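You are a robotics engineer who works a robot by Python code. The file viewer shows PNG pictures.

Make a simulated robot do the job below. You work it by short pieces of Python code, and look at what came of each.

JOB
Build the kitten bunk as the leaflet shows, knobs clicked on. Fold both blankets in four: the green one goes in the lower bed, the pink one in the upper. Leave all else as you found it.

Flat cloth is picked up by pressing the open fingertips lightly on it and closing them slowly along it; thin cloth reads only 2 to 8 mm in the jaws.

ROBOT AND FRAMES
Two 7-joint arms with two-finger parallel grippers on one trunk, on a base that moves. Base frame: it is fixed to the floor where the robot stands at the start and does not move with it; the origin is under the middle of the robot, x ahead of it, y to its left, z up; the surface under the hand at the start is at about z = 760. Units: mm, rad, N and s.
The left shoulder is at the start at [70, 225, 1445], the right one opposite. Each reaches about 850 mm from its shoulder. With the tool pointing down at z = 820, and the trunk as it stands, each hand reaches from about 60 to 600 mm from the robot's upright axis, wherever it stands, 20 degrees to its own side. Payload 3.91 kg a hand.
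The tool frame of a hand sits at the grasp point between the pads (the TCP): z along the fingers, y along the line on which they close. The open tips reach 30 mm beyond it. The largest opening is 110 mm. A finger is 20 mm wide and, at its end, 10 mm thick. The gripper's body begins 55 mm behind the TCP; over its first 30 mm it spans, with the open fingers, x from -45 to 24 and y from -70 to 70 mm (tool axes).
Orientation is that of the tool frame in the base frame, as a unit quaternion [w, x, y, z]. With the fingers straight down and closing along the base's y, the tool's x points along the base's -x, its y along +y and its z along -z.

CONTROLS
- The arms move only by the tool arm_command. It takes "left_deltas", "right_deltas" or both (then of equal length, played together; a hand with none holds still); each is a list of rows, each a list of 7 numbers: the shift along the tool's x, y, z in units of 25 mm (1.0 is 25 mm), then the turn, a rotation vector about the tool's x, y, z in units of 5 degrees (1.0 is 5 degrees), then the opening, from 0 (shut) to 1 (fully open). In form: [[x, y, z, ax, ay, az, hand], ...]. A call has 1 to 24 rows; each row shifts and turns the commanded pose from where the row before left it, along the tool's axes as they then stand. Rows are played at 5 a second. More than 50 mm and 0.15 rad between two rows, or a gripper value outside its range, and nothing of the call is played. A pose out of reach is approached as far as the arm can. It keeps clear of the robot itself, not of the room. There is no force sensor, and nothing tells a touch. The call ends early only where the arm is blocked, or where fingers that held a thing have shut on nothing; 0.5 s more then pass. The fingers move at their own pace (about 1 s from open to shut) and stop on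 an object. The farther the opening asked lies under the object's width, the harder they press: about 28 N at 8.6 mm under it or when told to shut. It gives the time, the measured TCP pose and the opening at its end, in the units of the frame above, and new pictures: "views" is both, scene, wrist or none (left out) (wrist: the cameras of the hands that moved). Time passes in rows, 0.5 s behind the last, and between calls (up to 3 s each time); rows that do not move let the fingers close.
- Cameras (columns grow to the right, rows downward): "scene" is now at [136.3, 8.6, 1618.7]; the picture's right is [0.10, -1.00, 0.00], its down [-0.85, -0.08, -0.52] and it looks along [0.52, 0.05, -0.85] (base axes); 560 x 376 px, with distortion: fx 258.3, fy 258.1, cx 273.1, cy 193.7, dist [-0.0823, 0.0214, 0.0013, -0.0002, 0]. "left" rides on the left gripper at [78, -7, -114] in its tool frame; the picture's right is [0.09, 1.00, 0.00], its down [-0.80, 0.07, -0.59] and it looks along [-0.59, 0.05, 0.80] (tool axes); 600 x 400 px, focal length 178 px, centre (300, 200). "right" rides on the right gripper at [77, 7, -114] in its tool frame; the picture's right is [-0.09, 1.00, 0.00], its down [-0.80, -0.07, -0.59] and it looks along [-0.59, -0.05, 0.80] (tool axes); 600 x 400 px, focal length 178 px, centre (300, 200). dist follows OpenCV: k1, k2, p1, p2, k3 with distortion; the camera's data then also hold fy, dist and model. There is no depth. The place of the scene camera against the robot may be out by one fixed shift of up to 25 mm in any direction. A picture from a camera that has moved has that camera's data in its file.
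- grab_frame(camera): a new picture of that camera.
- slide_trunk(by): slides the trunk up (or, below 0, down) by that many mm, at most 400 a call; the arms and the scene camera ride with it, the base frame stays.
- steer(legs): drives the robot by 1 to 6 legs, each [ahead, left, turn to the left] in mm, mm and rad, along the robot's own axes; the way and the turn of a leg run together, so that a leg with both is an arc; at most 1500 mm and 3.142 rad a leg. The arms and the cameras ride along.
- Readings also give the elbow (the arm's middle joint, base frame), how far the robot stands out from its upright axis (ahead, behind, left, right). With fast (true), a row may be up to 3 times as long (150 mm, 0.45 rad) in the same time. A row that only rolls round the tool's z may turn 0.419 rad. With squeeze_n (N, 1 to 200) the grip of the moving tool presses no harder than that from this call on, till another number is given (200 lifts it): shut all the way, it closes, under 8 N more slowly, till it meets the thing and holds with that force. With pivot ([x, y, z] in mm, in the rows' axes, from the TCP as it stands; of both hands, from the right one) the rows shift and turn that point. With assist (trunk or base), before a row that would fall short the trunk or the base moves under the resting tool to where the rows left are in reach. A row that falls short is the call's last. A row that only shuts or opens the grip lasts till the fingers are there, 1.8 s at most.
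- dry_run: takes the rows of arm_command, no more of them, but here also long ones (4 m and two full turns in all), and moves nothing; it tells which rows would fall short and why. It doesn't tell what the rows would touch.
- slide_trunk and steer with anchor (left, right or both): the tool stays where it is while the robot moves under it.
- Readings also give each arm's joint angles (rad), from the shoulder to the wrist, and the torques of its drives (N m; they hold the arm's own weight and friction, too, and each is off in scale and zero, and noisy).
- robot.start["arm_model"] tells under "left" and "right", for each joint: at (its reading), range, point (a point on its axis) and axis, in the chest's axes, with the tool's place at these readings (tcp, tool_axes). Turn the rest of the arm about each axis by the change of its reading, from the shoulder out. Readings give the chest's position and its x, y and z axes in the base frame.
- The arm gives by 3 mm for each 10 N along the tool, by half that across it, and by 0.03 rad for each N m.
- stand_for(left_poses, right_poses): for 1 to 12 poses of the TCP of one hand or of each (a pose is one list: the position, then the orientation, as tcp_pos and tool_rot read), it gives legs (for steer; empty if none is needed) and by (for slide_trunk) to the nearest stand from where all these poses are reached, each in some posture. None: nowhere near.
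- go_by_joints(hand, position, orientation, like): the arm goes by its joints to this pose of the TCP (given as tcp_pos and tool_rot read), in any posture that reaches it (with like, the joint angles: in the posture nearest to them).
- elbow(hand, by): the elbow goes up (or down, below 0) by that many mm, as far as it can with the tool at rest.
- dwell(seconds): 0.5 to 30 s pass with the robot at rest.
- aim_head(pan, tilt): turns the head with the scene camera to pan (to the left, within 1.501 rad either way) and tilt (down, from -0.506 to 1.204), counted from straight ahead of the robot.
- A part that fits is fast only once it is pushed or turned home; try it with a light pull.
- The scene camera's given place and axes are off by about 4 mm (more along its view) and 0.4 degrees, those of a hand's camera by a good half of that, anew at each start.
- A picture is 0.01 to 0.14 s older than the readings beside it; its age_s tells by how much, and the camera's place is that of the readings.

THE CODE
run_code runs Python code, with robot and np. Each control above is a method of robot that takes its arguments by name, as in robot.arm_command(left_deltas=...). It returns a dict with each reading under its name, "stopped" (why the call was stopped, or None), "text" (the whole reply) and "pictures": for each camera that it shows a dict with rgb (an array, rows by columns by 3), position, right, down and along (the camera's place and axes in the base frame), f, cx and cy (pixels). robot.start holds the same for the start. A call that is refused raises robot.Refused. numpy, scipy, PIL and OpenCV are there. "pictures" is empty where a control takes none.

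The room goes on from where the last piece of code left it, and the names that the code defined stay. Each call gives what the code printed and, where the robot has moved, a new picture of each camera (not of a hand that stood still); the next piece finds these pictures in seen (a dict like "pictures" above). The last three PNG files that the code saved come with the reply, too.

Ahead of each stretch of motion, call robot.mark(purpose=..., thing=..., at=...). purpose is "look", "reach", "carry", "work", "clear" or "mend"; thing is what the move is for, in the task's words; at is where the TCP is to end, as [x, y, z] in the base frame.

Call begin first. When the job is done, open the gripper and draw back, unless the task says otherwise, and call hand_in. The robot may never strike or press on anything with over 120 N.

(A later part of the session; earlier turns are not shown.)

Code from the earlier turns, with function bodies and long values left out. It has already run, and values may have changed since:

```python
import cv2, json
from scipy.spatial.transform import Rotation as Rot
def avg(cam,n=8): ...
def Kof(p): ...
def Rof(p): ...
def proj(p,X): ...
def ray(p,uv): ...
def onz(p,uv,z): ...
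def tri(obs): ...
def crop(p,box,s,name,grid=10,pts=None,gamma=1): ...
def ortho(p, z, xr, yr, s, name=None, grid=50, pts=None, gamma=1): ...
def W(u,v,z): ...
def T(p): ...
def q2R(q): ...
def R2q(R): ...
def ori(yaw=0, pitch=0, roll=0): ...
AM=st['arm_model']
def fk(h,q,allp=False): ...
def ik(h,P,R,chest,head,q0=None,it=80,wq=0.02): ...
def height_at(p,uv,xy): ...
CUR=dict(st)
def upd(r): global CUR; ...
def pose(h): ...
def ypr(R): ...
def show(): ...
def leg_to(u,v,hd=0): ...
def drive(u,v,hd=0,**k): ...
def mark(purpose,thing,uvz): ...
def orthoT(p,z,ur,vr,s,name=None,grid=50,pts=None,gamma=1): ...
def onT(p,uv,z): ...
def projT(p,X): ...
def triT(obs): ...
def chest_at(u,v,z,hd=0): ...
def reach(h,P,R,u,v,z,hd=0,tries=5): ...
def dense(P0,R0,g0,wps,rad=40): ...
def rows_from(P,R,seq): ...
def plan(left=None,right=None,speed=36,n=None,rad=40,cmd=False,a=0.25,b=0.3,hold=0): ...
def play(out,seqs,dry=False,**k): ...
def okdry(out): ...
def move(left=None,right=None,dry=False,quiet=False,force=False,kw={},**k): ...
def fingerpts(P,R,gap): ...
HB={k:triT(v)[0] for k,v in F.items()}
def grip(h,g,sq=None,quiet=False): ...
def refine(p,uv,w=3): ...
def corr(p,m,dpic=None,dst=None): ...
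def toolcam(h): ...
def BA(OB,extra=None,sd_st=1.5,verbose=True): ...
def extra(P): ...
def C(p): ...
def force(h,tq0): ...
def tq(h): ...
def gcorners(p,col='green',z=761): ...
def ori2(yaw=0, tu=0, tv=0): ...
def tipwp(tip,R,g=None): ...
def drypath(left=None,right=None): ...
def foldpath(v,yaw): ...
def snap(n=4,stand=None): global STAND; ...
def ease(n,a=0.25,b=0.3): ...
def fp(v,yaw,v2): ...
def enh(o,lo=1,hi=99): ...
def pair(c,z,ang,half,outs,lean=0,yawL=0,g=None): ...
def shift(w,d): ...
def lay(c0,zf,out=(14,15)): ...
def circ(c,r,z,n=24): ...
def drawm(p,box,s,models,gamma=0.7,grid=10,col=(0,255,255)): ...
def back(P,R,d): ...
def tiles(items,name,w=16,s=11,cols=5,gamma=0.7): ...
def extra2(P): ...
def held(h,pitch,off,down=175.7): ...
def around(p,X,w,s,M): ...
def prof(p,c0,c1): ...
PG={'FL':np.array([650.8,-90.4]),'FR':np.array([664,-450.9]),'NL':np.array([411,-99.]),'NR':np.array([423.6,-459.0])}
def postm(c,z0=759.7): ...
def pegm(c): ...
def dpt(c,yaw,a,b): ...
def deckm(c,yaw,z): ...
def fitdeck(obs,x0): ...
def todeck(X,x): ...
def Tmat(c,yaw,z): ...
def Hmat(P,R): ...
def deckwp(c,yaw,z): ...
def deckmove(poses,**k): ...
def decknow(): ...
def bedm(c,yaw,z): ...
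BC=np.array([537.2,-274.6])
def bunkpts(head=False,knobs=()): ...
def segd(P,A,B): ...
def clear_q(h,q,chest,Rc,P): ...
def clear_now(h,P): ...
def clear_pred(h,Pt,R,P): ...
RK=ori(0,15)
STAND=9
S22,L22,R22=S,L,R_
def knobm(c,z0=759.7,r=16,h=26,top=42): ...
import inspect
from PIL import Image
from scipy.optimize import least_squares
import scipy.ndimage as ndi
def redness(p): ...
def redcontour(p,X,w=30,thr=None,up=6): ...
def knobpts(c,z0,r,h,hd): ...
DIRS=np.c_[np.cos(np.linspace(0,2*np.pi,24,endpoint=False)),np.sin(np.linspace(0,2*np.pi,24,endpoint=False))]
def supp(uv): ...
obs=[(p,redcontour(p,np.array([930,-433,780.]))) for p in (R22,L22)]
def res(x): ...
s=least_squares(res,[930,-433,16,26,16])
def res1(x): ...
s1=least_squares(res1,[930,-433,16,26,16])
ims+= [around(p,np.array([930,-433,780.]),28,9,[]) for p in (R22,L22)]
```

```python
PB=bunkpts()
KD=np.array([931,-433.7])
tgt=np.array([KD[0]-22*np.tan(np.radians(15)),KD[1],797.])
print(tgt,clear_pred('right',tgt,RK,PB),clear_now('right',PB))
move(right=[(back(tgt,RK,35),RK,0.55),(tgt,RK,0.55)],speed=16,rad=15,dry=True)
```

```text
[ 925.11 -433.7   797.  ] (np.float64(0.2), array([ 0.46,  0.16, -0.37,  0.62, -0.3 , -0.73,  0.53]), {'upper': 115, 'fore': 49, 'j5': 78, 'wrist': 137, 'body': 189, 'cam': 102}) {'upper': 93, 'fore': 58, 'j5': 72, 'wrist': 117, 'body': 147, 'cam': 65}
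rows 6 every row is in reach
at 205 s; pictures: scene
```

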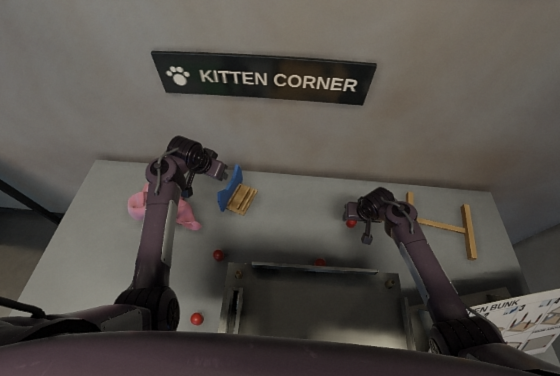

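```python
mark('reach','red knob',tgt)
move(right=[(back(tgt,RK,35),RK,0.55),(tgt,RK,0.5)],speed=16,rad=15)
grip('right',0.0)
S23,L23,R23=snap(4)
print(clear_now('right',PB))
Image.fromarray(crop(R23,(220,120,380,250),6,None)).save('r.png')
```

```text
rows 6
t 206.7 stopped None base uv [ 363.68 -206.16] head -0.13 chest z 1443.0 out [610.0, 260.0, 330.0, 330.0]
  left [950.11  33.56 984.4 ] ypr [-18.19  24.01  -0.03] gap 39.8 elb [ 521.04   27.83 1155.  ] q [ 0.22  0.01  0.19  1.42 -0.52 -1.22  0.01] tq [11.    0.09 -0.93  8.29 -0.03  0.15  0.06]
  right [ 924.86 -433.36  796.8 ] ypr [ 0.24 14.98  0.2 ] gap 54.8 elb [ 577.12 -472.84 1182.  ] q [ 0.43  0.17 -0.34  0.66 -0.3  -0.74  0.52] tq [13.3   1.44  1.18  6.3   0.08  0.13  0.09]
t 207.8 stopped None base uv [ 363.68 -206.16] head -0.13 chest z 1443.0 out [610.0, 260.0, 330.0, 330.0]
  left [950.11  33.56 984.4 ] ypr [-18.16  24.13  -0.15] gap 39.8 elb [ 521.04   27.83 1155.  ] q [ 0.23  0.01  0.19  1.42 -0.52 -1.22  0.01] tq [11.27  0.92 -1.13  8.32  0.02  0.14  0.07]
  right [ 924.66 -433.72  797.1 ] ypr [ 0.24 14.87  0.21] gap 31.8 elb [ 577.12 -472.84 1182.  ] q [ 0.43  0.17 -0.34  0.66 -0.3  -0.74  0.52] tq [12.61  1.81  0.95  5.77  0.1   0.17  0.02]
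{'upper': 112, 'fore': 49, 'j5': 76, 'wrist': 135, 'body': 187, 'cam': 100}
at 208 s; pictures: scene, right, r.png
```

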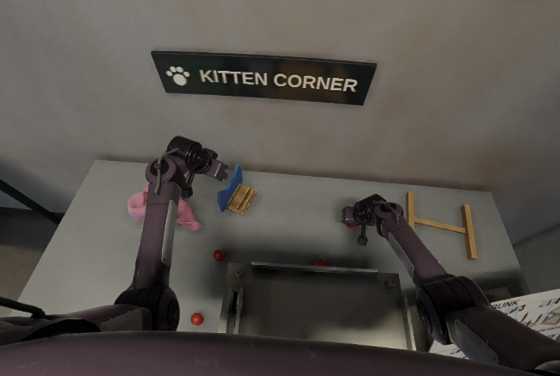

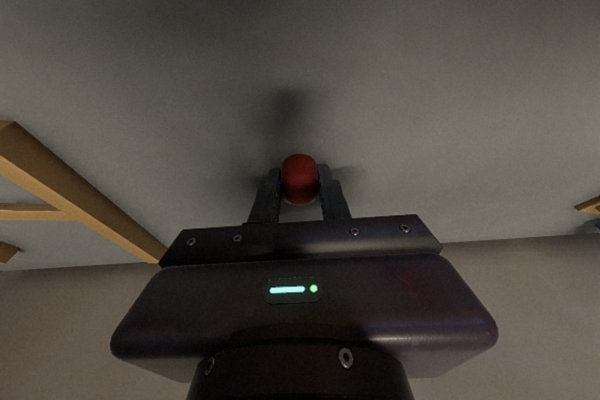

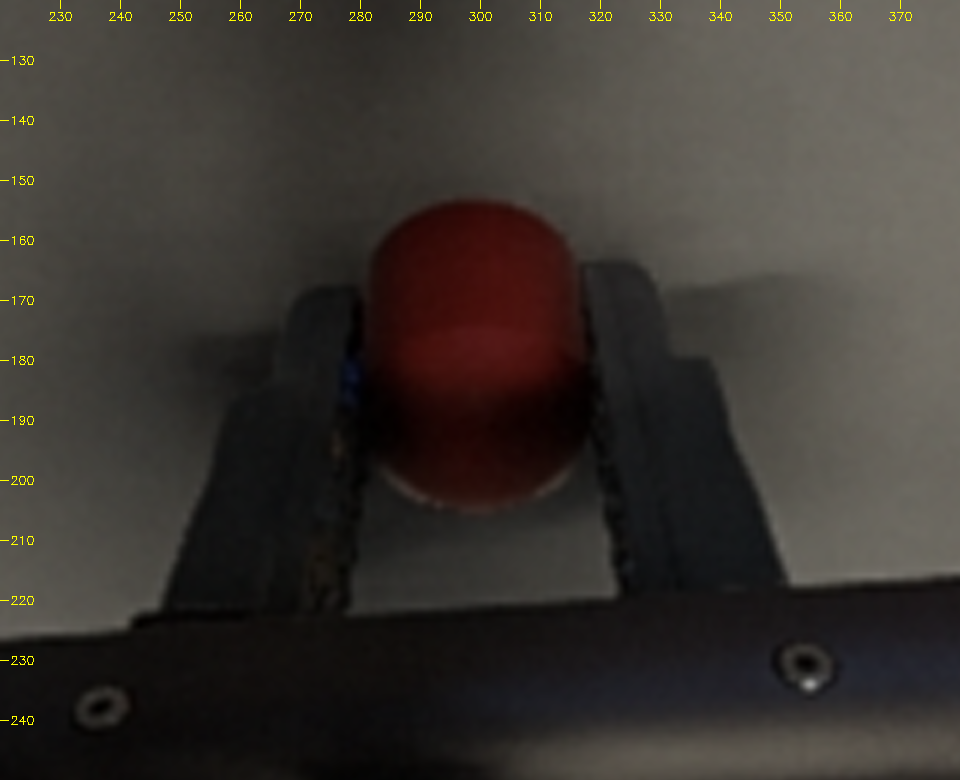

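```python
def knob_in_hand(p,h,r=16.3,z0=759.7):
    P,R=pose(h); guess=T(P)+22*T(R[:,2])
    uv0=projT(C(p),guess)[0]
    a=p['rgb'].astype(float); red=a[...,0]-0.5*(a[...,1]+a[...,2])
    # base edge: first red pixel from the top in the central columns
    E=[]
    for x in range(int(uv0[0])-12,int(uv0[0])+13):
        col=red[int(uv0[1])-40:int(uv0[1]),x]; ref=np.median(col[:5]); 
        k=np.argmax(col>ref+12); top=np.median(col[k+2:k+5]); th=(ref+top)/2
        k=np.argmax(col>th); y=int(uv0[1])-40+k-1+(th-col[k-1])/(col[k]-col[k-1]); E.append((x,y))
    X=np.array([onT(C(p),e,z0)[:2] for e in E])
    s=least_squares(lambda c:np.linalg.norm(X-c,axis=1)-r,guess[:2],loss='soft_l1',f_scale=.3)
    c=np.r_[s.x,z0]; off=R.T@(W(*c)-P); ax=R.T@np.array([0,0,1.])
    return c,off,ax,np.abs(s.fun).max()
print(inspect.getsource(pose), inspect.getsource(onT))
kD=knob_in_hand(R23,'right'); print([np.round(x,2) for x in kD])
HB=np.array([1008,16.]); HY=-18.4
def hbm(c,yaw,z0=767):
    pr=[(-80,0),(80,0),(80,73),(66,110),(30,71),(0,71),(-30,71),(-66,110),(-80,73)]
    P=[]
    for b in(-6,6):
        for i in range(len(pr)):
            for t in np.linspace(0,1,6):
                a,z=np.array(pr[i])*(1-t)+np.array(pr[(i+1)%len(pr)])*t
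                P.append(np.r_[dpt(c,yaw,a,b),z0+z])
    return np.array(P)
o1=drawm(L23,(260,25,360,190),6,[hbm(HB,HY)]); o2=crop(L23,(260,25,360,190),6,None,gamma=.7)
Image.fromarray(np.hstack([o1,o2])).save('l.png')
o1=drawm(S23,(205,155,270,225),8,[hbm(HB,HY)]); o2=crop(S23,(205,155,270,225),8,None,gamma=.7)
Image.fromarray(np.hstack([o1,o2])).save('s.png')
```

```text
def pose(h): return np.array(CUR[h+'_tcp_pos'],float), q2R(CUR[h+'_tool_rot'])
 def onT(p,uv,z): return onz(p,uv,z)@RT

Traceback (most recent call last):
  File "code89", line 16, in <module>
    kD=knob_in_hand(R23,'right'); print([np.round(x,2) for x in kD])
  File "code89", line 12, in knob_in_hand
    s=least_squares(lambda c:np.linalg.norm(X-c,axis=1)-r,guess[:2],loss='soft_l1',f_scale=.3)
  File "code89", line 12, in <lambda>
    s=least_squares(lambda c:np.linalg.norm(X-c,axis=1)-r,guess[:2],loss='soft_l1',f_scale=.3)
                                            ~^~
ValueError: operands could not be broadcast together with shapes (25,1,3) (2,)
at 208 s; pictures: none, as the robot has not moved
```

```python
def knob_in_hand(p,h,r=16.3,z0=759.7,PR=None):
    P,R=PR or pose(h); guess=T(P)+22*T(R[:,2])
    uv0=projT(C(p),guess)[0]
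    a=p['rgb'].astype(float); red=a[...,0]-0.5*(a[...,1]+a[...,2])
    E=[]
    for x in range(int(uv0[0])-12,int(uv0[0])+13):
        col=red[int(uv0[1])-40:int(uv0[1]),x]; ref=np.median(col[:5]); 
        k=np.argmax(col>ref+12); top=np.median(col[k+2:k+5]); th=(ref+top)/2
        k=np.argmax(col>th); y=int(uv0[1])-40+k-1+(th-col[k-1])/(col[k]-col[k-1]); E.append((x,y))
    X=np.array([np.ravel(onT(C(p),e,z0))[:2] for e in E])
    s=least_squares(lambda c:np.linalg.norm(X-c,axis=1)-r,guess[:2],loss='soft_l1',f_scale=.3)
    c=np.r_[s.x,z0]; off=R.T@(W(*c)-P); ax=R.T@np.array([0,0,1.])
    return c,off,ax,np.abs(s.fun).max()
kD=knob_in_hand(R23,'right'); print([np.round(x,2) for x in kD])
HB=np.array([1008,16.]); HY=-18.4
def hbm(c,yaw,z0=767):
    pr=[(-80,0),(80,0),(80,73),(66,110),(30,71),(0,71),(-30,71),(-66,110),(-80,73)]
    P=[]
    for b in(-6,6):
        for i in range(len(pr)):
            for t in np.linspace(0,1,6):
                a,z=np.array(pr[i])*(1-t)+np.array(pr[(i+1)%len(pr)])*t
                P.append(np.r_[dpt(c,yaw,a,b),z0+z])
    return np.array(P)
o1=drawm(L23,(260,25,360,190),6,[hbm(HB,HY)]); o2=crop(L23,(260,25,360,190),6,None,gamma=.7)
Image.fromarray(np.hstack([o1,o2])).save('l.png')
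o1=drawm(S23,(205,155,270,225),8,[hbm(HB,HY)]); o2=crop(S23,(205,155,270,225),8,None,gamma=.7)
Image.fromarray(np.hstack([o1,o2])).save('s.png')
```

```text
[array([ 929.48, -433.76,  759.7 ]), array([ 4.93, -0.19, 37.38]), array([-0.26,  0.  , -0.97]), np.float64(0.16)]
at 208 s; pictures: l.png, s.png
```

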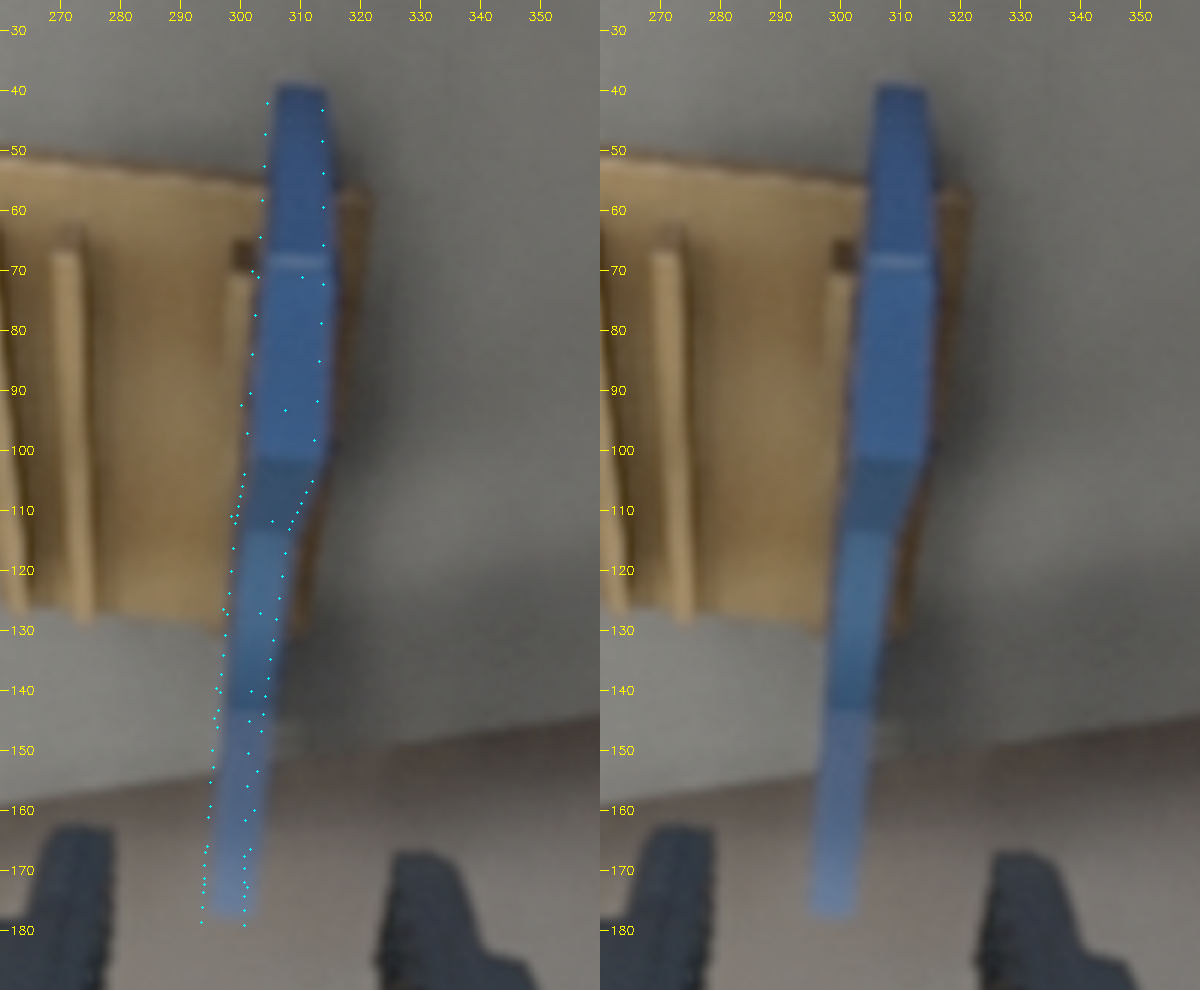

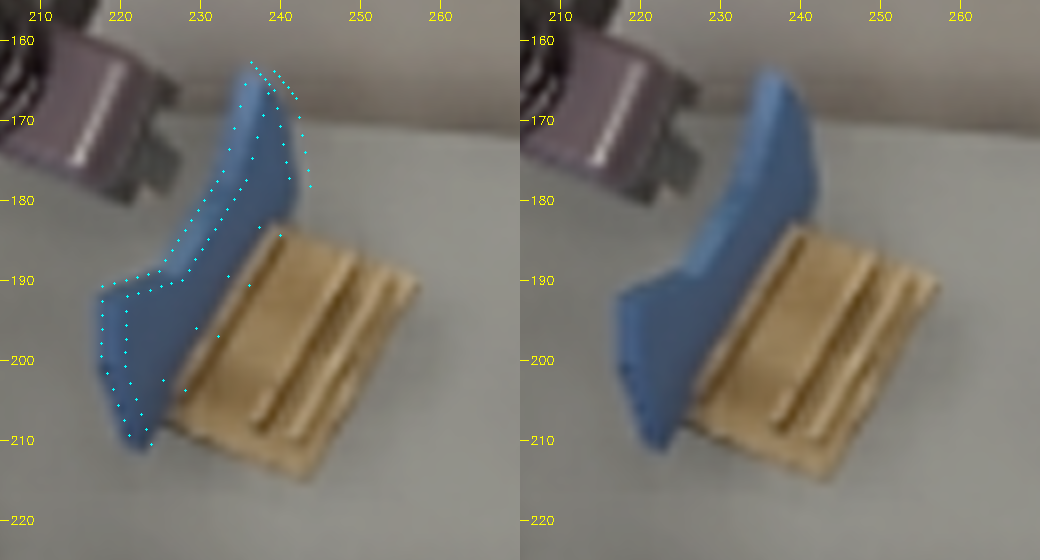

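```python
q=C(L23)
a=np.ravel(onT(q,(310,39.3),767)); b=np.ravel(onT(q,(308.3,101.3),877)); c=np.ravel(onT(q,(298.5,178),877)); print(a,b,c,(b+c)/2,np.degrees(np.arctan2(*(c-b)[1::-1])),np.linalg.norm(c-b))
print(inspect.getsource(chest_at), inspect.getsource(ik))
PB2=bunkpts(True,('NL','NR'))
KC=np.array([766,-319.])
def evalp(h,P,R,u,v,z=1443,hd=0,PP=None):
    q,e,er=reach(h,P,R,u,v,z,hd,tries=3); c,hh=chest_at(u,v,z,hd)
    Rc=Rot.from_euler('z',hh).as_matrix()
    return round(float(e),1),round(float(er),2),q.round(2),clear_q(h,q,c,Rc,PB2 if PP is None else PP)
def kgrasp(c,R,z=797,zc=775): 
    d=T(R[:,2]); return np.r_[c,zc]-d*(z-zc)/abs(d[2])
for (u,v) in((300,-200),(340,-200),(364,-200),(364,-130)):
  for yaw,pit in((0,0),(90,0),(90,15),(60,0),(120,10),(120,20),(150,15),(180,0),(180,15)):
    R=ori(yaw,pit); print(u,v,yaw,pit,evalp('right',kgrasp(KC,R),R,u,v))
```

```text
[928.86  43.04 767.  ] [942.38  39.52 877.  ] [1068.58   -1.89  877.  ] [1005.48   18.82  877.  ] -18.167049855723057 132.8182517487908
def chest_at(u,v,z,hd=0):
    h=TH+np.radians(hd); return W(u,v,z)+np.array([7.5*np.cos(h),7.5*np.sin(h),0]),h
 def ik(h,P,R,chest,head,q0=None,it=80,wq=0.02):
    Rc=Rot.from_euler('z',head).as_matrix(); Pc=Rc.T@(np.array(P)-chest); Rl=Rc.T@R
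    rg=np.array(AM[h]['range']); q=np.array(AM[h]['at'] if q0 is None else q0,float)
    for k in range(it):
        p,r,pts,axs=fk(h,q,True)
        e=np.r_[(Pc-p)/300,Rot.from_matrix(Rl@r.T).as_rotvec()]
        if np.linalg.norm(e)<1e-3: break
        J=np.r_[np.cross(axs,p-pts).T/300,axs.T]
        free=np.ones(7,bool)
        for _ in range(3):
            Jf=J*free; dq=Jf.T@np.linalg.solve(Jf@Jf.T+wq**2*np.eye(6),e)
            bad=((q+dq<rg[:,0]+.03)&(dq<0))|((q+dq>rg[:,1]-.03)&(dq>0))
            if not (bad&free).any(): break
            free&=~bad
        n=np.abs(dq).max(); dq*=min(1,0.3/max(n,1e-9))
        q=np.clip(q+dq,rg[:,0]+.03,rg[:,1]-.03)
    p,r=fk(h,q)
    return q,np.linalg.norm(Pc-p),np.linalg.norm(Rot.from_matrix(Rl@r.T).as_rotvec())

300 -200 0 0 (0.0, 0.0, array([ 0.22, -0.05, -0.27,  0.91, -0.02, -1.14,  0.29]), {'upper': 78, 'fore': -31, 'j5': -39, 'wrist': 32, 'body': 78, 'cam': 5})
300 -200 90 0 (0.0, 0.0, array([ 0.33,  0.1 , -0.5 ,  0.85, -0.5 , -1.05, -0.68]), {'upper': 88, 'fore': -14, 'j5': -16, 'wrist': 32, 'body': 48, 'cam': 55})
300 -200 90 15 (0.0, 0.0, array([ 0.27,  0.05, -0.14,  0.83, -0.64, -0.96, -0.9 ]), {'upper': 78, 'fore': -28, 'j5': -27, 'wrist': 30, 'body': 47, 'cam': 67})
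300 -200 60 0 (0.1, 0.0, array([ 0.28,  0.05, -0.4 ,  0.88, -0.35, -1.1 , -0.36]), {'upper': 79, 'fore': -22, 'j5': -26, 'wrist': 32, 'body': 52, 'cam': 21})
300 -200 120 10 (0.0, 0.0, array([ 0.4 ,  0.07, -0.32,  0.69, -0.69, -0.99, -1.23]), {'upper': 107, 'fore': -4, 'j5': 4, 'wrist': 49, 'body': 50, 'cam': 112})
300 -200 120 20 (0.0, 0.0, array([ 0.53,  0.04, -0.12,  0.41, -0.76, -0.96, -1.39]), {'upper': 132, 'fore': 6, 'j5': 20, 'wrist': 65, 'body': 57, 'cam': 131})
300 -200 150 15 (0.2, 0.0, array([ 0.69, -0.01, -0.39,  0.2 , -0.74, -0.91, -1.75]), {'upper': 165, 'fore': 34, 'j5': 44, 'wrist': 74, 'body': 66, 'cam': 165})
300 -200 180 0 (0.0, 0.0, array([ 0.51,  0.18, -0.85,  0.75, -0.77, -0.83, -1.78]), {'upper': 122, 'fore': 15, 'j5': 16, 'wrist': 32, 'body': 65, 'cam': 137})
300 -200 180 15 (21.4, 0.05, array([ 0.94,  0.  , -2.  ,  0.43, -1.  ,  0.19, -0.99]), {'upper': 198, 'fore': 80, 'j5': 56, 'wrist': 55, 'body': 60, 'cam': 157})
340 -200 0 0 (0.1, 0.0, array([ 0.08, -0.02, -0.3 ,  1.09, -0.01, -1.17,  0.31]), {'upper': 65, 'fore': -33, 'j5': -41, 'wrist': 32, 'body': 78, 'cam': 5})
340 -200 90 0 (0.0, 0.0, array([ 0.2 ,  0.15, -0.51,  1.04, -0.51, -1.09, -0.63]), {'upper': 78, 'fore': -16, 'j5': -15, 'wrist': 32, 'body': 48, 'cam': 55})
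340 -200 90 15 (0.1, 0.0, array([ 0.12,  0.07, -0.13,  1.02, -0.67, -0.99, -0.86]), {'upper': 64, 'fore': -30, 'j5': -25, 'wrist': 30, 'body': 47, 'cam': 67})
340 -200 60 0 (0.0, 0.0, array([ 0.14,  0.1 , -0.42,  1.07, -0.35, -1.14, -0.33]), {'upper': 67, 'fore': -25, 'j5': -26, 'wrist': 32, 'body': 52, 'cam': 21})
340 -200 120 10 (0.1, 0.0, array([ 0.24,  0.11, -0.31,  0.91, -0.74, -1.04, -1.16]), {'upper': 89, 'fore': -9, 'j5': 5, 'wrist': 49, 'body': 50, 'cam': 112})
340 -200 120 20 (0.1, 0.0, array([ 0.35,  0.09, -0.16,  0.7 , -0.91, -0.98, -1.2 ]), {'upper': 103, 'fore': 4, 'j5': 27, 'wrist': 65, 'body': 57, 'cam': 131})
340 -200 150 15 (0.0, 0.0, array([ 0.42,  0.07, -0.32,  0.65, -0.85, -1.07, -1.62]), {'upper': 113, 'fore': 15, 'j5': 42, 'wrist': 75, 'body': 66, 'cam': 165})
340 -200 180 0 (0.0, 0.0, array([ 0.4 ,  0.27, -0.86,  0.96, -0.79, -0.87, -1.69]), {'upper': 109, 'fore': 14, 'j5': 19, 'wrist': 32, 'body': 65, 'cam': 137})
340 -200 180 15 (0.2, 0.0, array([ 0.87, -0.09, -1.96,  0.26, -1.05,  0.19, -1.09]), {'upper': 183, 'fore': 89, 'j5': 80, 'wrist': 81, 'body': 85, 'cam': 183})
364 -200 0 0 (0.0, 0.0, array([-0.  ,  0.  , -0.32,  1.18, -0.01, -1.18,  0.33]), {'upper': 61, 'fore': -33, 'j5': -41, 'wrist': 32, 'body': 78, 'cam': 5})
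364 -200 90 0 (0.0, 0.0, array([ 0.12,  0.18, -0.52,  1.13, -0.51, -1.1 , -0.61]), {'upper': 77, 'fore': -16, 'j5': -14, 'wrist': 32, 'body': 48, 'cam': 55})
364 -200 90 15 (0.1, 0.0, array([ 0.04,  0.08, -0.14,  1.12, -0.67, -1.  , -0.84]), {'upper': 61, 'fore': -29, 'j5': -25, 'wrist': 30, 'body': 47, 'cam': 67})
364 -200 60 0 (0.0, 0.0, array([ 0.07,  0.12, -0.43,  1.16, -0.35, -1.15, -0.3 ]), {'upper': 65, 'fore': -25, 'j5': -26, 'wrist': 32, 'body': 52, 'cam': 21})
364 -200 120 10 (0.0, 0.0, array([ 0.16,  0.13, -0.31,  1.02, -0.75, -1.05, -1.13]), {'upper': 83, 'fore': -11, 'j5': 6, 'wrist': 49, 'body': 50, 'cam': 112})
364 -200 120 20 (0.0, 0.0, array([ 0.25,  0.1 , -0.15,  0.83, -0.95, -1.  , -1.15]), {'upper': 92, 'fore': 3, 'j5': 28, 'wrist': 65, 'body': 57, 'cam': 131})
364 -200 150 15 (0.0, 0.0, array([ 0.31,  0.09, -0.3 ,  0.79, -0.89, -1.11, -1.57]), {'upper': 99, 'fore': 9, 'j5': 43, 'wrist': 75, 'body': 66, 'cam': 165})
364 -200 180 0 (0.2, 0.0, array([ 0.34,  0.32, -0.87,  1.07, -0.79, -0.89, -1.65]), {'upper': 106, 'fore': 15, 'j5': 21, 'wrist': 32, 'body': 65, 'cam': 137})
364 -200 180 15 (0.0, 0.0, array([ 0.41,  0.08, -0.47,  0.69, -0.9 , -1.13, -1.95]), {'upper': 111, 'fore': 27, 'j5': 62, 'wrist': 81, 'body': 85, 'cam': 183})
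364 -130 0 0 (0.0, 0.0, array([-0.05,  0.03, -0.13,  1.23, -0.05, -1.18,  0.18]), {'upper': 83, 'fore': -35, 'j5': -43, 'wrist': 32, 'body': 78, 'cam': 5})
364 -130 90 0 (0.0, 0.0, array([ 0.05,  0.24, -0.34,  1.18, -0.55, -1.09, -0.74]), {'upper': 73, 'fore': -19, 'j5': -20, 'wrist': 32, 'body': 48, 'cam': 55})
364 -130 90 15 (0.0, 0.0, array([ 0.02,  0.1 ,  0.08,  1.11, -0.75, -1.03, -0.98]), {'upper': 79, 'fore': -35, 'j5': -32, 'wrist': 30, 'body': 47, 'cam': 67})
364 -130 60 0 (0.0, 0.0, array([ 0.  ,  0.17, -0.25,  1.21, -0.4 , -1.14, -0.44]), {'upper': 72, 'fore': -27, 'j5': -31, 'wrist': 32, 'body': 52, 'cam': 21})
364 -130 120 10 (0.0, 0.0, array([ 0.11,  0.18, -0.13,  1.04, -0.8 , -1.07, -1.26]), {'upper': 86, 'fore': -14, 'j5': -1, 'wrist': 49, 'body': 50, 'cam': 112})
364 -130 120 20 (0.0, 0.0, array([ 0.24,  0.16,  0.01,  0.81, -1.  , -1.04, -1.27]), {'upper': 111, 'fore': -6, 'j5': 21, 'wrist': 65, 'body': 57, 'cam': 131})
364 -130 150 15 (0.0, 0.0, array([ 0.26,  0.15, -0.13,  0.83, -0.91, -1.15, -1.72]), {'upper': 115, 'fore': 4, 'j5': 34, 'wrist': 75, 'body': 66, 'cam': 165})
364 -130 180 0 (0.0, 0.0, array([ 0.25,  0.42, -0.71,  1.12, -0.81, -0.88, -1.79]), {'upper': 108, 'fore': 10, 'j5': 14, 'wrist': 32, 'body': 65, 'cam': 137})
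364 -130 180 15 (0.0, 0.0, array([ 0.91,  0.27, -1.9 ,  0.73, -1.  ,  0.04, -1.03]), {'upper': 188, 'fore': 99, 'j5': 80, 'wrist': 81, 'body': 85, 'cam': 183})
at 208 s; pictures: none, as the robot has not moved
```

```python
HB=np.array([1005.5,18.8]); HY=-18.2
print(np.array(AM['right']['range']).round(2))
SL=dpt(BC,2.0,0,180); print(SL)
KA=np.array([556,45.]); KB=np.array([759,20.])
for u,v in((40,-270),(80,-270),(120,-270),(160,-270)):
    print(u,v)
    for nm,h,P,R in(('hb hi','left',np.r_[SL,1092],ori(2,24)),('hb lo','left',np.r_[SL,1049],ori(2,24)),('NR hi','right',np.r_[PG['NR'][:2],1070],ori(0,15)),('NR lo','right',np.r_[PG['NR'][:2],1024],ori(0,15)),('A','left',np.r_[KA,797],ori(0,15)),('NL hi','left',np.r_[PG['NL'][:2],1070],ori(0,15)),('FR hi','right',np.r_[PG['FR'][:2],1070],ori(0,15))):
        print('   ',nm,evalp(h,P,R,u,v,PP=bunkpts(nm in('A','NL hi'))))
```

```text
[[-1.15  2.97]
 [-0.4   2.57]
 [-2.57  2.57]
 [ 0.03  2.51]
 [-1.47  1.47]
 [-2.01  2.01]
 [-3.    3.  ]]
[530.92 -94.71]
40 -270
    hb hi (0.0, 0.0, array([-0.03,  0.06, -0.1 ,  2.01, -0.37, -1.57,  0.53]), {'upper': 243, 'fore': 180, 'j5': 177, 'wrist': 136, 'body': 121, 'cam': 127})
    hb lo (0.1, 0.0, array([-0.06,  0.15, -0.16,  1.93, -0.33, -1.44,  0.56]), {'upper': 256, 'fore': 155, 'j5': 145, 'wrist': 94, 'body': 78, 'cam': 85})
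    NR hi (0.1, 0.0, array([-0.34,  0.11, -0.15,  2.25,  0.02, -1.65,  0.17]), {'upper': 340, 'fore': 196, 'j5': 185, 'wrist': 120, 'body': 101, 'cam': 148})
    NR lo (0.0, 0.0, array([-0.37,  0.11, -0.15,  2.15, -0.  , -1.51,  0.19]), {'upper': 350, 'fore': 165, 'j5': 146, 'wrist': 75, 'body': 55, 'cam': 109})
    A (0.0, 0.0, array([ 0.23,  0.2 ,  0.01,  0.86, -0.29, -0.81,  0.2 ]), {'upper': 207, 'fore': 85, 'j5': 59, 'wrist': 66, 'body': 62, 'cam': 101})
    NL hi (0.0, 0.0, array([-0.37,  0.  , -0.07,  2.27, -0.46, -1.65,  0.52]), {'upper': 336, 'fore': 173, 'j5': 135, 'wrist': 69, 'body': 47, 'cam': 149})
    FR hi (0.0, 0.0, array([ 0.45, -0.02, -0.09,  1.37, -0.04, -1.56,  0.14]), {'upper': 164, 'fore': 154, 'j5': 172, 'wrist': 120, 'body': 101, 'cam': 129})
80 -270
    hb hi (0.0, 0.0, array([-0.16,  0.09, -0.1 ,  2.14, -0.39, -1.57,  0.56]), {'upper': 244, 'fore': 181, 'j5': 178, 'wrist': 136, 'body': 121, 'cam': 127})
    hb lo (0.0, 0.0, array([-0.18,  0.19, -0.17,  2.06, -0.33, -1.43,  0.6 ]), {'upper': 258, 'fore': 156, 'j5': 146, 'wrist': 94, 'body': 78, 'cam': 84})
    NR hi (0.0, 0.0, array([-0.49,  0.17, -0.17,  2.36,  0.04, -1.6 ,  0.2 ]), {'upper': 350, 'fore': 199, 'j5': 188, 'wrist': 120, 'body': 101, 'cam': 148})
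    NR lo (0.2, 0.0, array([-0.52,  0.17, -0.17,  2.25,  0.02, -1.46,  0.22]), {'upper': 359, 'fore': 169, 'j5': 147, 'wrist': 75, 'body': 56, 'cam': 109})
    A (0.3, 0.0, array([ 0.07,  0.2 ,  0.05,  1.05, -0.31, -0.84,  0.22]), {'upper': 204, 'fore': 86, 'j5': 59, 'wrist': 65, 'body': 61, 'cam': 101})
    NL hi (175.6, 0.27, array([ 0.05, -0.04,  0.14,  1.63, -0.42, -1.69,  0.28]), {'upper': 188, 'fore': 56, 'j5': 47, 'wrist': 19, 'body': -21, 'cam': 36})
    FR hi (0.2, 0.0, array([ 0.32, -0.01, -0.1 ,  1.55, -0.04, -1.61,  0.14]), {'upper': 149, 'fore': 142, 'j5': 168, 'wrist': 120, 'body': 101, 'cam': 129})
120 -270
    hb hi (0.0, 0.0, array([-0.29,  0.13, -0.11,  2.26, -0.41, -1.55,  0.61]), {'upper': 249, 'fore': 185, 'j5': 181, 'wrist': 136, 'body': 121, 'cam': 127})
    hb lo (0.0, 0.0, array([-0.31,  0.26, -0.19,  2.17, -0.33, -1.41,  0.67]), {'upper': 265, 'fore': 160, 'j5': 150, 'wrist': 94, 'body': 78, 'cam': 85})
    NR hi (123.5, 0.19, array([-0.19,  0.13, -0.26,  1.94,  0.03, -1.65,  0.26]), {'upper': 232, 'fore': 112, 'j5': 103, 'wrist': 58, 'body': 27, 'cam': 66})
    NR lo (0.0, 0.0, array([-0.66,  0.25, -0.2 ,  2.34,  0.04, -1.39,  0.28]), {'upper': 366, 'fore': 174, 'j5': 147, 'wrist': 75, 'body': 55, 'cam': 109})
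    A (0.2, 0.0, array([-0.07,  0.2 ,  0.08,  1.2 , -0.32, -0.85,  0.23]), {'upper': 203, 'fore': 86, 'j5': 59, 'wrist': 65, 'body': 61, 'cam': 101})
    NL hi (197.8, 0.32, array([-0.  , -0.04,  0.14,  1.63, -0.42, -1.69,  0.28]), {'upper': 169, 'fore': 45, 'j5': 26, 'wrist': 14, 'body': -16, 'cam': 36})
    FR hi (0.0, 0.0, array([ 0.19,  0.01, -0.11,  1.72, -0.04, -1.65,  0.15]), {'upper': 139, 'fore': 134, 'j5': 166, 'wrist': 120, 'body': 101, 'cam': 129})
160 -270
    hb hi (163.2, 0.3, array([ 0.13, -0.1 ,  0.09,  1.63, -0.42, -1.63,  0.28]), {'upper': 116, 'fore': 110, 'j5': 120, 'wrist': 61, 'body': 44, 'cam': 78})
    hb lo (0.0, 0.0, array([-0.43,  0.37, -0.22,  2.28, -0.31, -1.37,  0.76]), {'upper': 279, 'fore': 165, 'j5': 154, 'wrist': 94, 'body': 78, 'cam': 84})
    NR hi (148.6, 0.22, array([-0.25,  0.21, -0.35,  1.94,  0.03, -1.6 ,  0.38]), {'upper': 220, 'fore': 94, 'j5': 86, 'wrist': 43, 'body': 5, 'cam': 51})
    NR lo (0.2, 0.0, array([-0.8 ,  0.4 , -0.23,  2.42,  0.05, -1.31,  0.42]), {'upper': 372, 'fore': 181, 'j5': 147, 'wrist': 75, 'body': 55, 'cam': 109})
    A (0.2, 0.0, array([-0.2 ,  0.19,  0.1 ,  1.32, -0.33, -0.84,  0.24]), {'upper': 203, 'fore': 87, 'j5': 59, 'wrist': 65, 'body': 61, 'cam': 101})
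    NL hi (218.2, 0.38, array([-0.06, -0.04,  0.14,  1.63, -0.42, -1.69,  0.28]), {'upper': 153, 'fore': 37, 'j5': 10, 'wrist': 5, 'body': -37, 'cam': 38})
    FR hi (0.0, 0.0, array([ 0.07,  0.02, -0.13,  1.86, -0.03, -1.67,  0.16]), {'upper': 134, 'fore': 129, 'j5': 164, 'wrist': 120, 'body': 101, 'cam': 129})
at 208 s; pictures: none, as the robot has not moved
```

```python
wp=[((915,-432,880),RK,0),((870,-422,1010),RK,0),((760,-398,1080),RK,0)]
for w in wp: print(clear_pred('right',w[0],RK,PB))
mark('carry','red knob',wp[-1][0])
move(right=wp,speed=34,rad=60)
RH=ori(HY,24); tgtH=np.r_[HB,831.]
print(evalp('left',tgtH,RH,363.7,-206.2,1403,PP=PB),evalp('left',tgtH,RH,363.7,-206.2,1413,PP=PB))
```

```text
(np.float64(0.2), array([ 0.27,  0.23, -0.23,  1.13, -0.46, -1.04,  0.64]), {'upper': 96, 'fore': 70, 'j5': 91, 'wrist': 135, 'body': 161, 'cam': 79})
(np.float64(142.1), array([ 0.7 ,  0.04, -0.23,  0.66, -0.3 , -1.32,  0.52]), {'upper': 155, 'fore': 149, 'j5': 208, 'wrist': 250, 'body': 256, 'cam': 190})
(np.float64(238.6), array([ 0.73,  0.07, -0.24,  0.66, -0.86, -1.34,  0.97]), {'upper': 160, 'fore': 159, 'j5': 221, 'wrist': 228, 'body': 233, 'cam': 171})
rows 14
t 212.1 stopped None base uv [ 363.68 -206.16] head -0.13 chest z 1442.7 out [610.0, 260.0, 330.0, 280.0]
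  left [949.97  33.81 984.5 ] ypr [-18.16  24.13  -0.15] gap 39.8 elb [ 522.01   27.57 1155.  ] q [ 0.23  0.01  0.19  1.41 -0.52 -1.22  0.01] tq [11.25  0.42 -1.2   8.43  0.03  0.18  0.12]
  right [ 760.29 -397.25 1079.7 ] ypr [-0.18 14.94 -0.09] gap 31.8 elb [ 371.84 -408.29 1150.  ] q [-0.28 -0.07  0.02  2.23 -0.42 -1.7   0.37] tq [ 5.36 -0.6  -1.16  7.25  0.08  0.32  0.07]
(0.1, 0.0, array([ 0.55,  0.12, -0.1 ,  0.63, -0.35, -0.73,  0.03]), {'upper': 137, 'fore': 130, 'j5': 179, 'wrist': 228, 'body': 247, 'cam': 210}) (0.2, 0.0, array([ 0.58,  0.11, -0.11,  0.56, -0.34, -0.69,  0.02]), {'upper': 148, 'fore': 137, 'j5': 180, 'wrist': 228, 'body': 247, 'cam': 210})
at 212 s; pictures: scene, right
```

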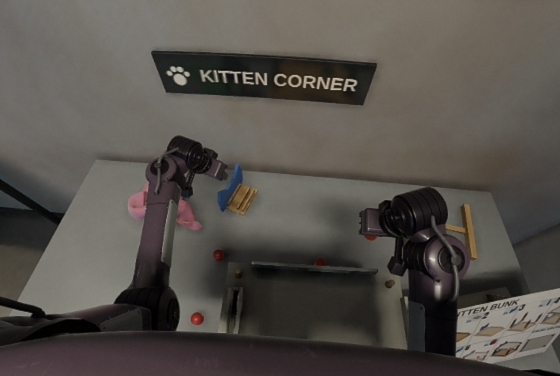

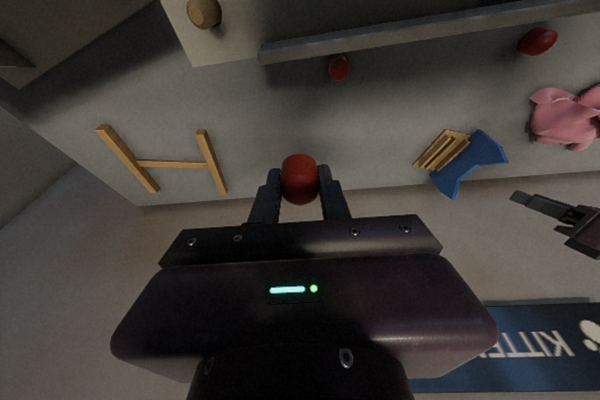

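```python
S24,L24,R24=snap(4)
print(evalp('left',tgtH,RH,363.7,-206.2,1443,PP=PB),clear_now('right',PB))
move(left=[(back(tgtH,RH,70),RH,0.36),(tgtH,RH,0.36)],speed=24,rad=30,dry=True)
for pit in (26,28):
    R=ori(HY,pit); t=np.r_[dpt(HB,HY,-3,0),834.]
    print(pit,evalp('left',t,R,363.7,-206.2,1443,PP=PB)); move(left=[(back(t,R,70),R,0.36),(t,R,0.36)],speed=24,rad=30,dry=True)
```

```text
(0.6, 0.0, array([ 0.78,  0.01,  0.36,  0.12,  0.  , -0.53, -0.63]), {'upper': 200, 'fore': 160, 'j5': 174, 'wrist': 227, 'body': 247, 'cam': 210}) {'upper': 81, 'fore': 97, 'j5': 174, 'wrist': 134, 'body': 122, 'cam': 143}
rows 9 every row is in reach
26 (0.0, 0.0, array([ 0.67,  0.1 , -0.12,  0.31, -0.3 , -0.5 , -0.04]), {'upper': 185, 'fore': 157, 'j5': 178, 'wrist': 221, 'body': 242, 'cam': 206})
rows 9 every row is in reach
28 (0.2, 0.0, array([ 0.63,  0.1 , -0.12,  0.37, -0.31, -0.48, -0.03]), {'upper': 179, 'fore': 151, 'j5': 174, 'wrist': 216, 'body': 239, 'cam': 205})
rows 9 every row is in reach
at 212 s; pictures: scene
```

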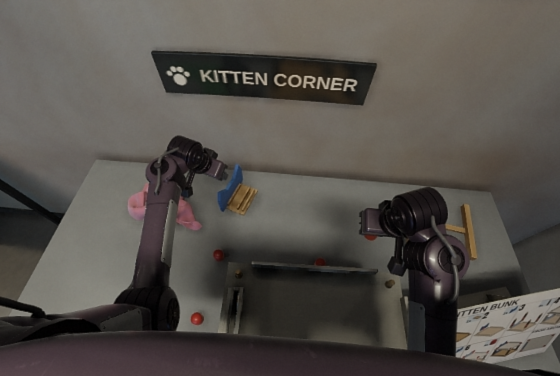

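```python
RH=ori(HY,26); tgtH=np.r_[dpt(HB,HY,-2,0),833.]
mark('reach','blue headboard',tgtH)
move(left=[(back(tgtH,RH,70),RH,0.36),(tgtH,RH,0.33)],speed=24,rad=30)
L25=avg('left',4); L25['cam']='l'; L25['stand']=STAND
Image.fromarray(drawm(L25,(200,0,400,240),4,[hbm(HB,HY)])).save('l.png')
```

```text
rows 9
t 214.4 stopped None base uv [ 363.68 -206.16] head -0.13 chest z 1442.7 out [670.0, 260.0, 300.0, 280.0]
  left [1004.19   20.18  832.1 ] ypr [-18.34  26.01   0.06] gap 36.8 elb [ 631.15   40.72 1216.  ] q [ 0.65  0.06  0.01  0.35 -0.23 -0.55 -0.19] tq [14.44  0.26 -0.4   7.18 -0.14  0.15  0.09]
  right [ 760.39 -397.28 1079.8 ] ypr [-0.18 15.05 -0.11] gap 31.8 elb [ 370.59 -409.1  1150.  ] q [-0.28 -0.07  0.02  2.24 -0.42 -1.7   0.37] tq [ 4.57 -1.46 -0.95  7.61  0.    0.26  0.03]
at 214 s; pictures: scene, left, l.png
```

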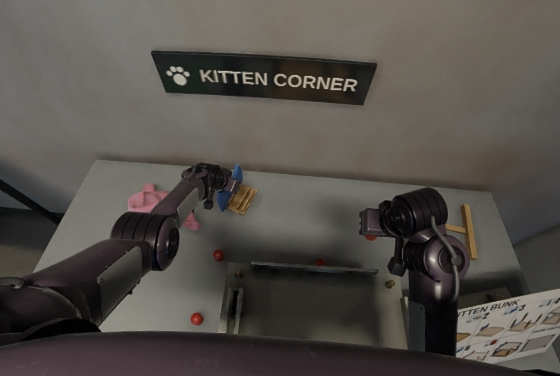

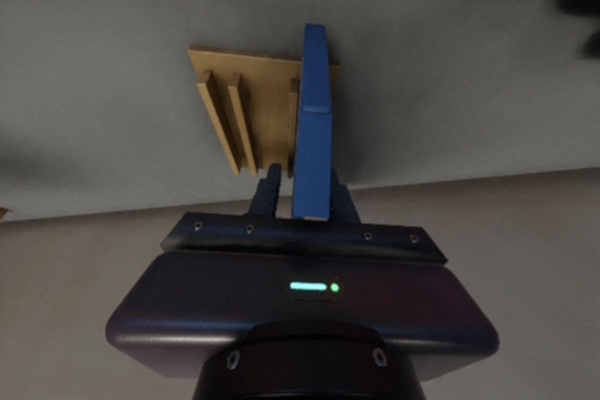

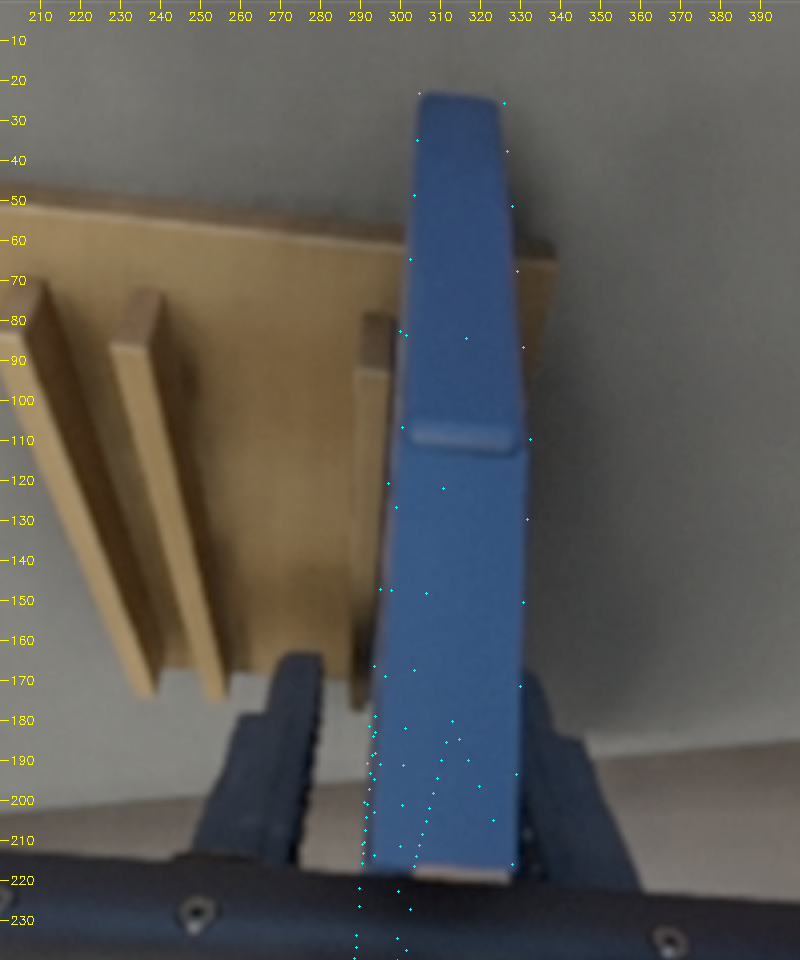

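```python
grip('left',0.0)
L26=avg('left',4); L26['cam']='l'; L26['stand']=STAND; PRH=pose('left')
Image.fromarray(drawm(L26,(200,0,400,240),4,[hbm(HB,HY)])).save('l.png')
P0=T(PRH[0]); print(np.ravel(onT(C(L26),(314.5,24),767)))
RS=ori(2,26)
wp=[(P0+[0,0,70],RH,0),((960,5,1010),ori(-10,26),0),((848,-31,1100),RS,0)]
move(left=wp,speed=34,rad=40,dry=True)
```

```text
t 215.3 stopped None base uv [ 363.68 -206.16] head -0.13 chest z 1442.7 out [660.0, 260.0, 300.0, 280.0]
  left [1004.38   20.13  832.2 ] ypr [-18.34  25.9    0.05] gap 11.6 elb [ 632.12   40.46 1217.  ] q [ 0.65  0.06  0.01  0.35 -0.23 -0.55 -0.19] tq [14.33  0.71 -0.31  6.85 -0.23  0.16  0.1 ]
  right [ 760.61 -397.23 1079.7 ] ypr [-0.18 15.05 -0.11] gap 31.8 elb [ 370.59 -409.1  1150.  ] q [-0.28 -0.07  0.02  2.24 -0.42 -1.7   0.37] tq [ 4.62 -0.96 -1.07  7.35  0.01  0.26  0.04]
[929.43  43.4  767.  ]
rows 13 every row is in reach
at 215 s; pictures: scene, left, l.png
```

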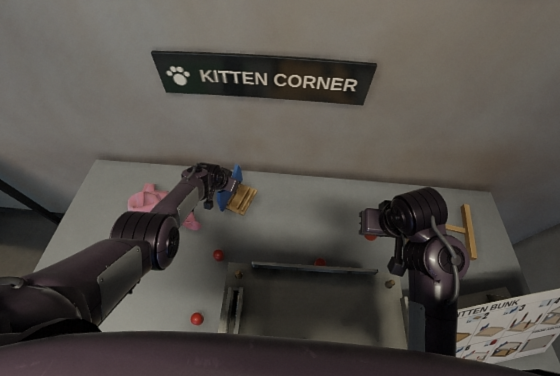

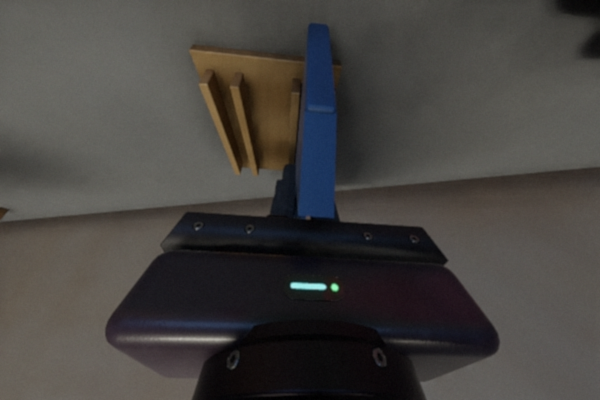

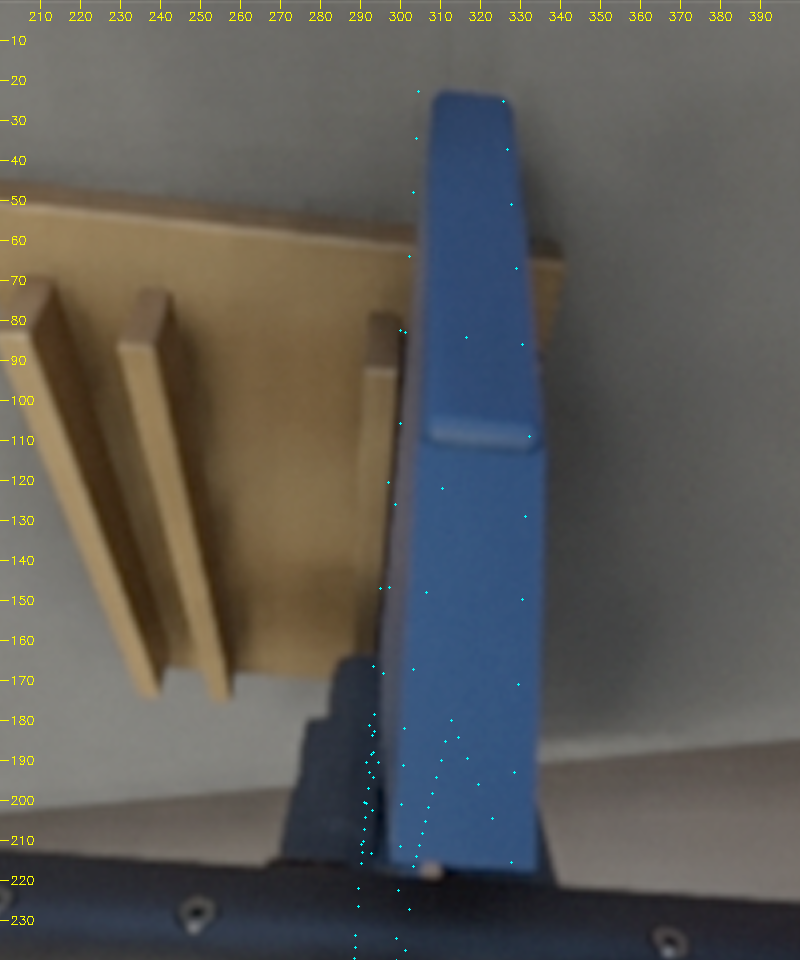

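```python
e=np.ravel(onT(C(L26),(318,23.7),767)); ah=np.array([np.cos(np.radians(HY)),np.sin(np.radians(HY)),0])
cb=e+80*ah; offH=PRH[1].T@(W(*cb)-PRH[0]); print(e,cb,offH)
mark('carry','blue headboard',(529,-95,1100))
move(left=wp,speed=34,rad=40)
print(clear_now('left',PB),clear_now('right',PB))
if CUR['left_opening']>8 if 'left_opening' in CUR else True:
    pass
print([k for k in CUR.keys()])
```

```text
[929.74  45.33 767.  ] [1005.74   20.35  767.  ] [27.38  0.58 59.19]
rows 13
t 218.3 stopped None base uv [ 363.68 -206.16] head -0.13 chest z 1442.7 out [500.0, 260.0, 320.0, 280.0]
  left [ 846.48  -31.91 1101.1 ] ypr [ 1.96 26.09  0.08] gap 11.6 elb [ 436.9    57.67 1144.  ] q [-0.06  0.13 -0.2   2.08 -0.12 -1.55  0.39] tq [ 7.89 -0.98  0.69  8.02  0.2   0.24  0.06]
  right [ 760.8  -397.29 1079.6 ] ypr [-0.18 14.94 -0.09] gap 31.8 elb [ 372.78 -408.65 1149.  ] q [-0.28 -0.07  0.02  2.23 -0.42 -1.7   0.37] tq [ 4.93 -0.54 -1.01  7.49  0.02  0.26  0.03]
{'upper': 133, 'fore': 149, 'j5': 196, 'wrist': 192, 'body': 179, 'cam': 156} {'upper': 81, 'fore': 97, 'j5': 173, 'wrist': 134, 'body': 121, 'cam': 142}
['stopped', 'text', 'clock', 'left_tcp_pos', 'left_tool_rot', 'left_finger_gap', 'left_joint angles', 'left_joint torques', 'left_elbow', 'right_tcp_pos', 'right_tool_rot', 'right_finger_gap', 'right_joint angles', 'right_joint torques', 'right_elbow', 'trunk travel left (down, up)', 'robot x, y, heading', 'stands out', 'chest position', 'chest axes', 'head pan, tilt', 'pictures', 'arm_model', 'left hand out of reach, approached as far as the arm can', "left joints allow a turn about the tool's z of", "right joints allow a turn about the tool's z of", 'stopped in row 18 (left hand)']
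at 218 s; pictures: scene, left
```

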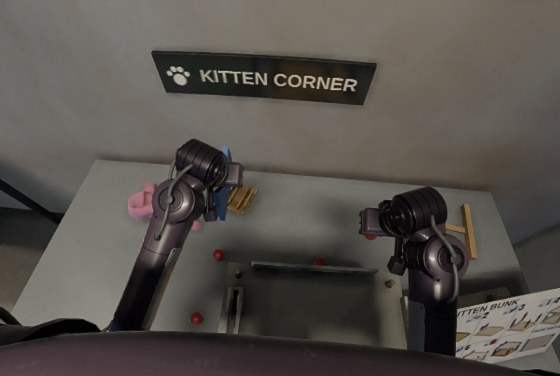

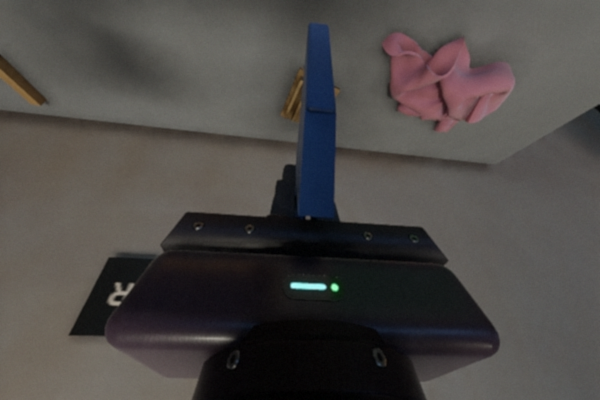

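```python
S27,L27,R27=snap(6)
print(CUR['head pan, tilt'])
mark('carry','blue headboard',(529,-95,1100))
drive(45,-270,0); STAND=10
S28,L28,R28=snap(6)
Image.fromarray(crop(L28,(200,0,420,240),4,None,gamma=.7)).save('l.png')
Image.fromarray(crop(R28,(200,40,400,240),4,None,gamma=.7)).save('r.png')
```

```text
[0.096, 1.018]
t 221.0 stopped None base uv [  46.36 -266.95] head 0.27 chest z 1442.7 out [500.0, 260.0, 320.0, 280.0]
  left [ 526.73  -94.84 1101.1 ] ypr [ 2.08 26.08  0.05] gap 11.6 elb [ 117.29   -6.64 1144.  ] q [-0.06  0.13 -0.2   2.08 -0.12 -1.55  0.39] tq [ 7.95 -1.07  1.14  7.83  0.19  0.23  0.07]
  right [ 441.2  -460.78 1079.9 ] ypr [-0.06 15.05 -0.12] gap 31.8 elb [  54.13 -473.23 1150.  ] q [-0.28 -0.07  0.02  2.23 -0.42 -1.7   0.37] tq [ 5.46 -0.83 -1.    7.15  0.07  0.18  0.01]
at 221 s; pictures: scene, right, left, l.png, r.png
```

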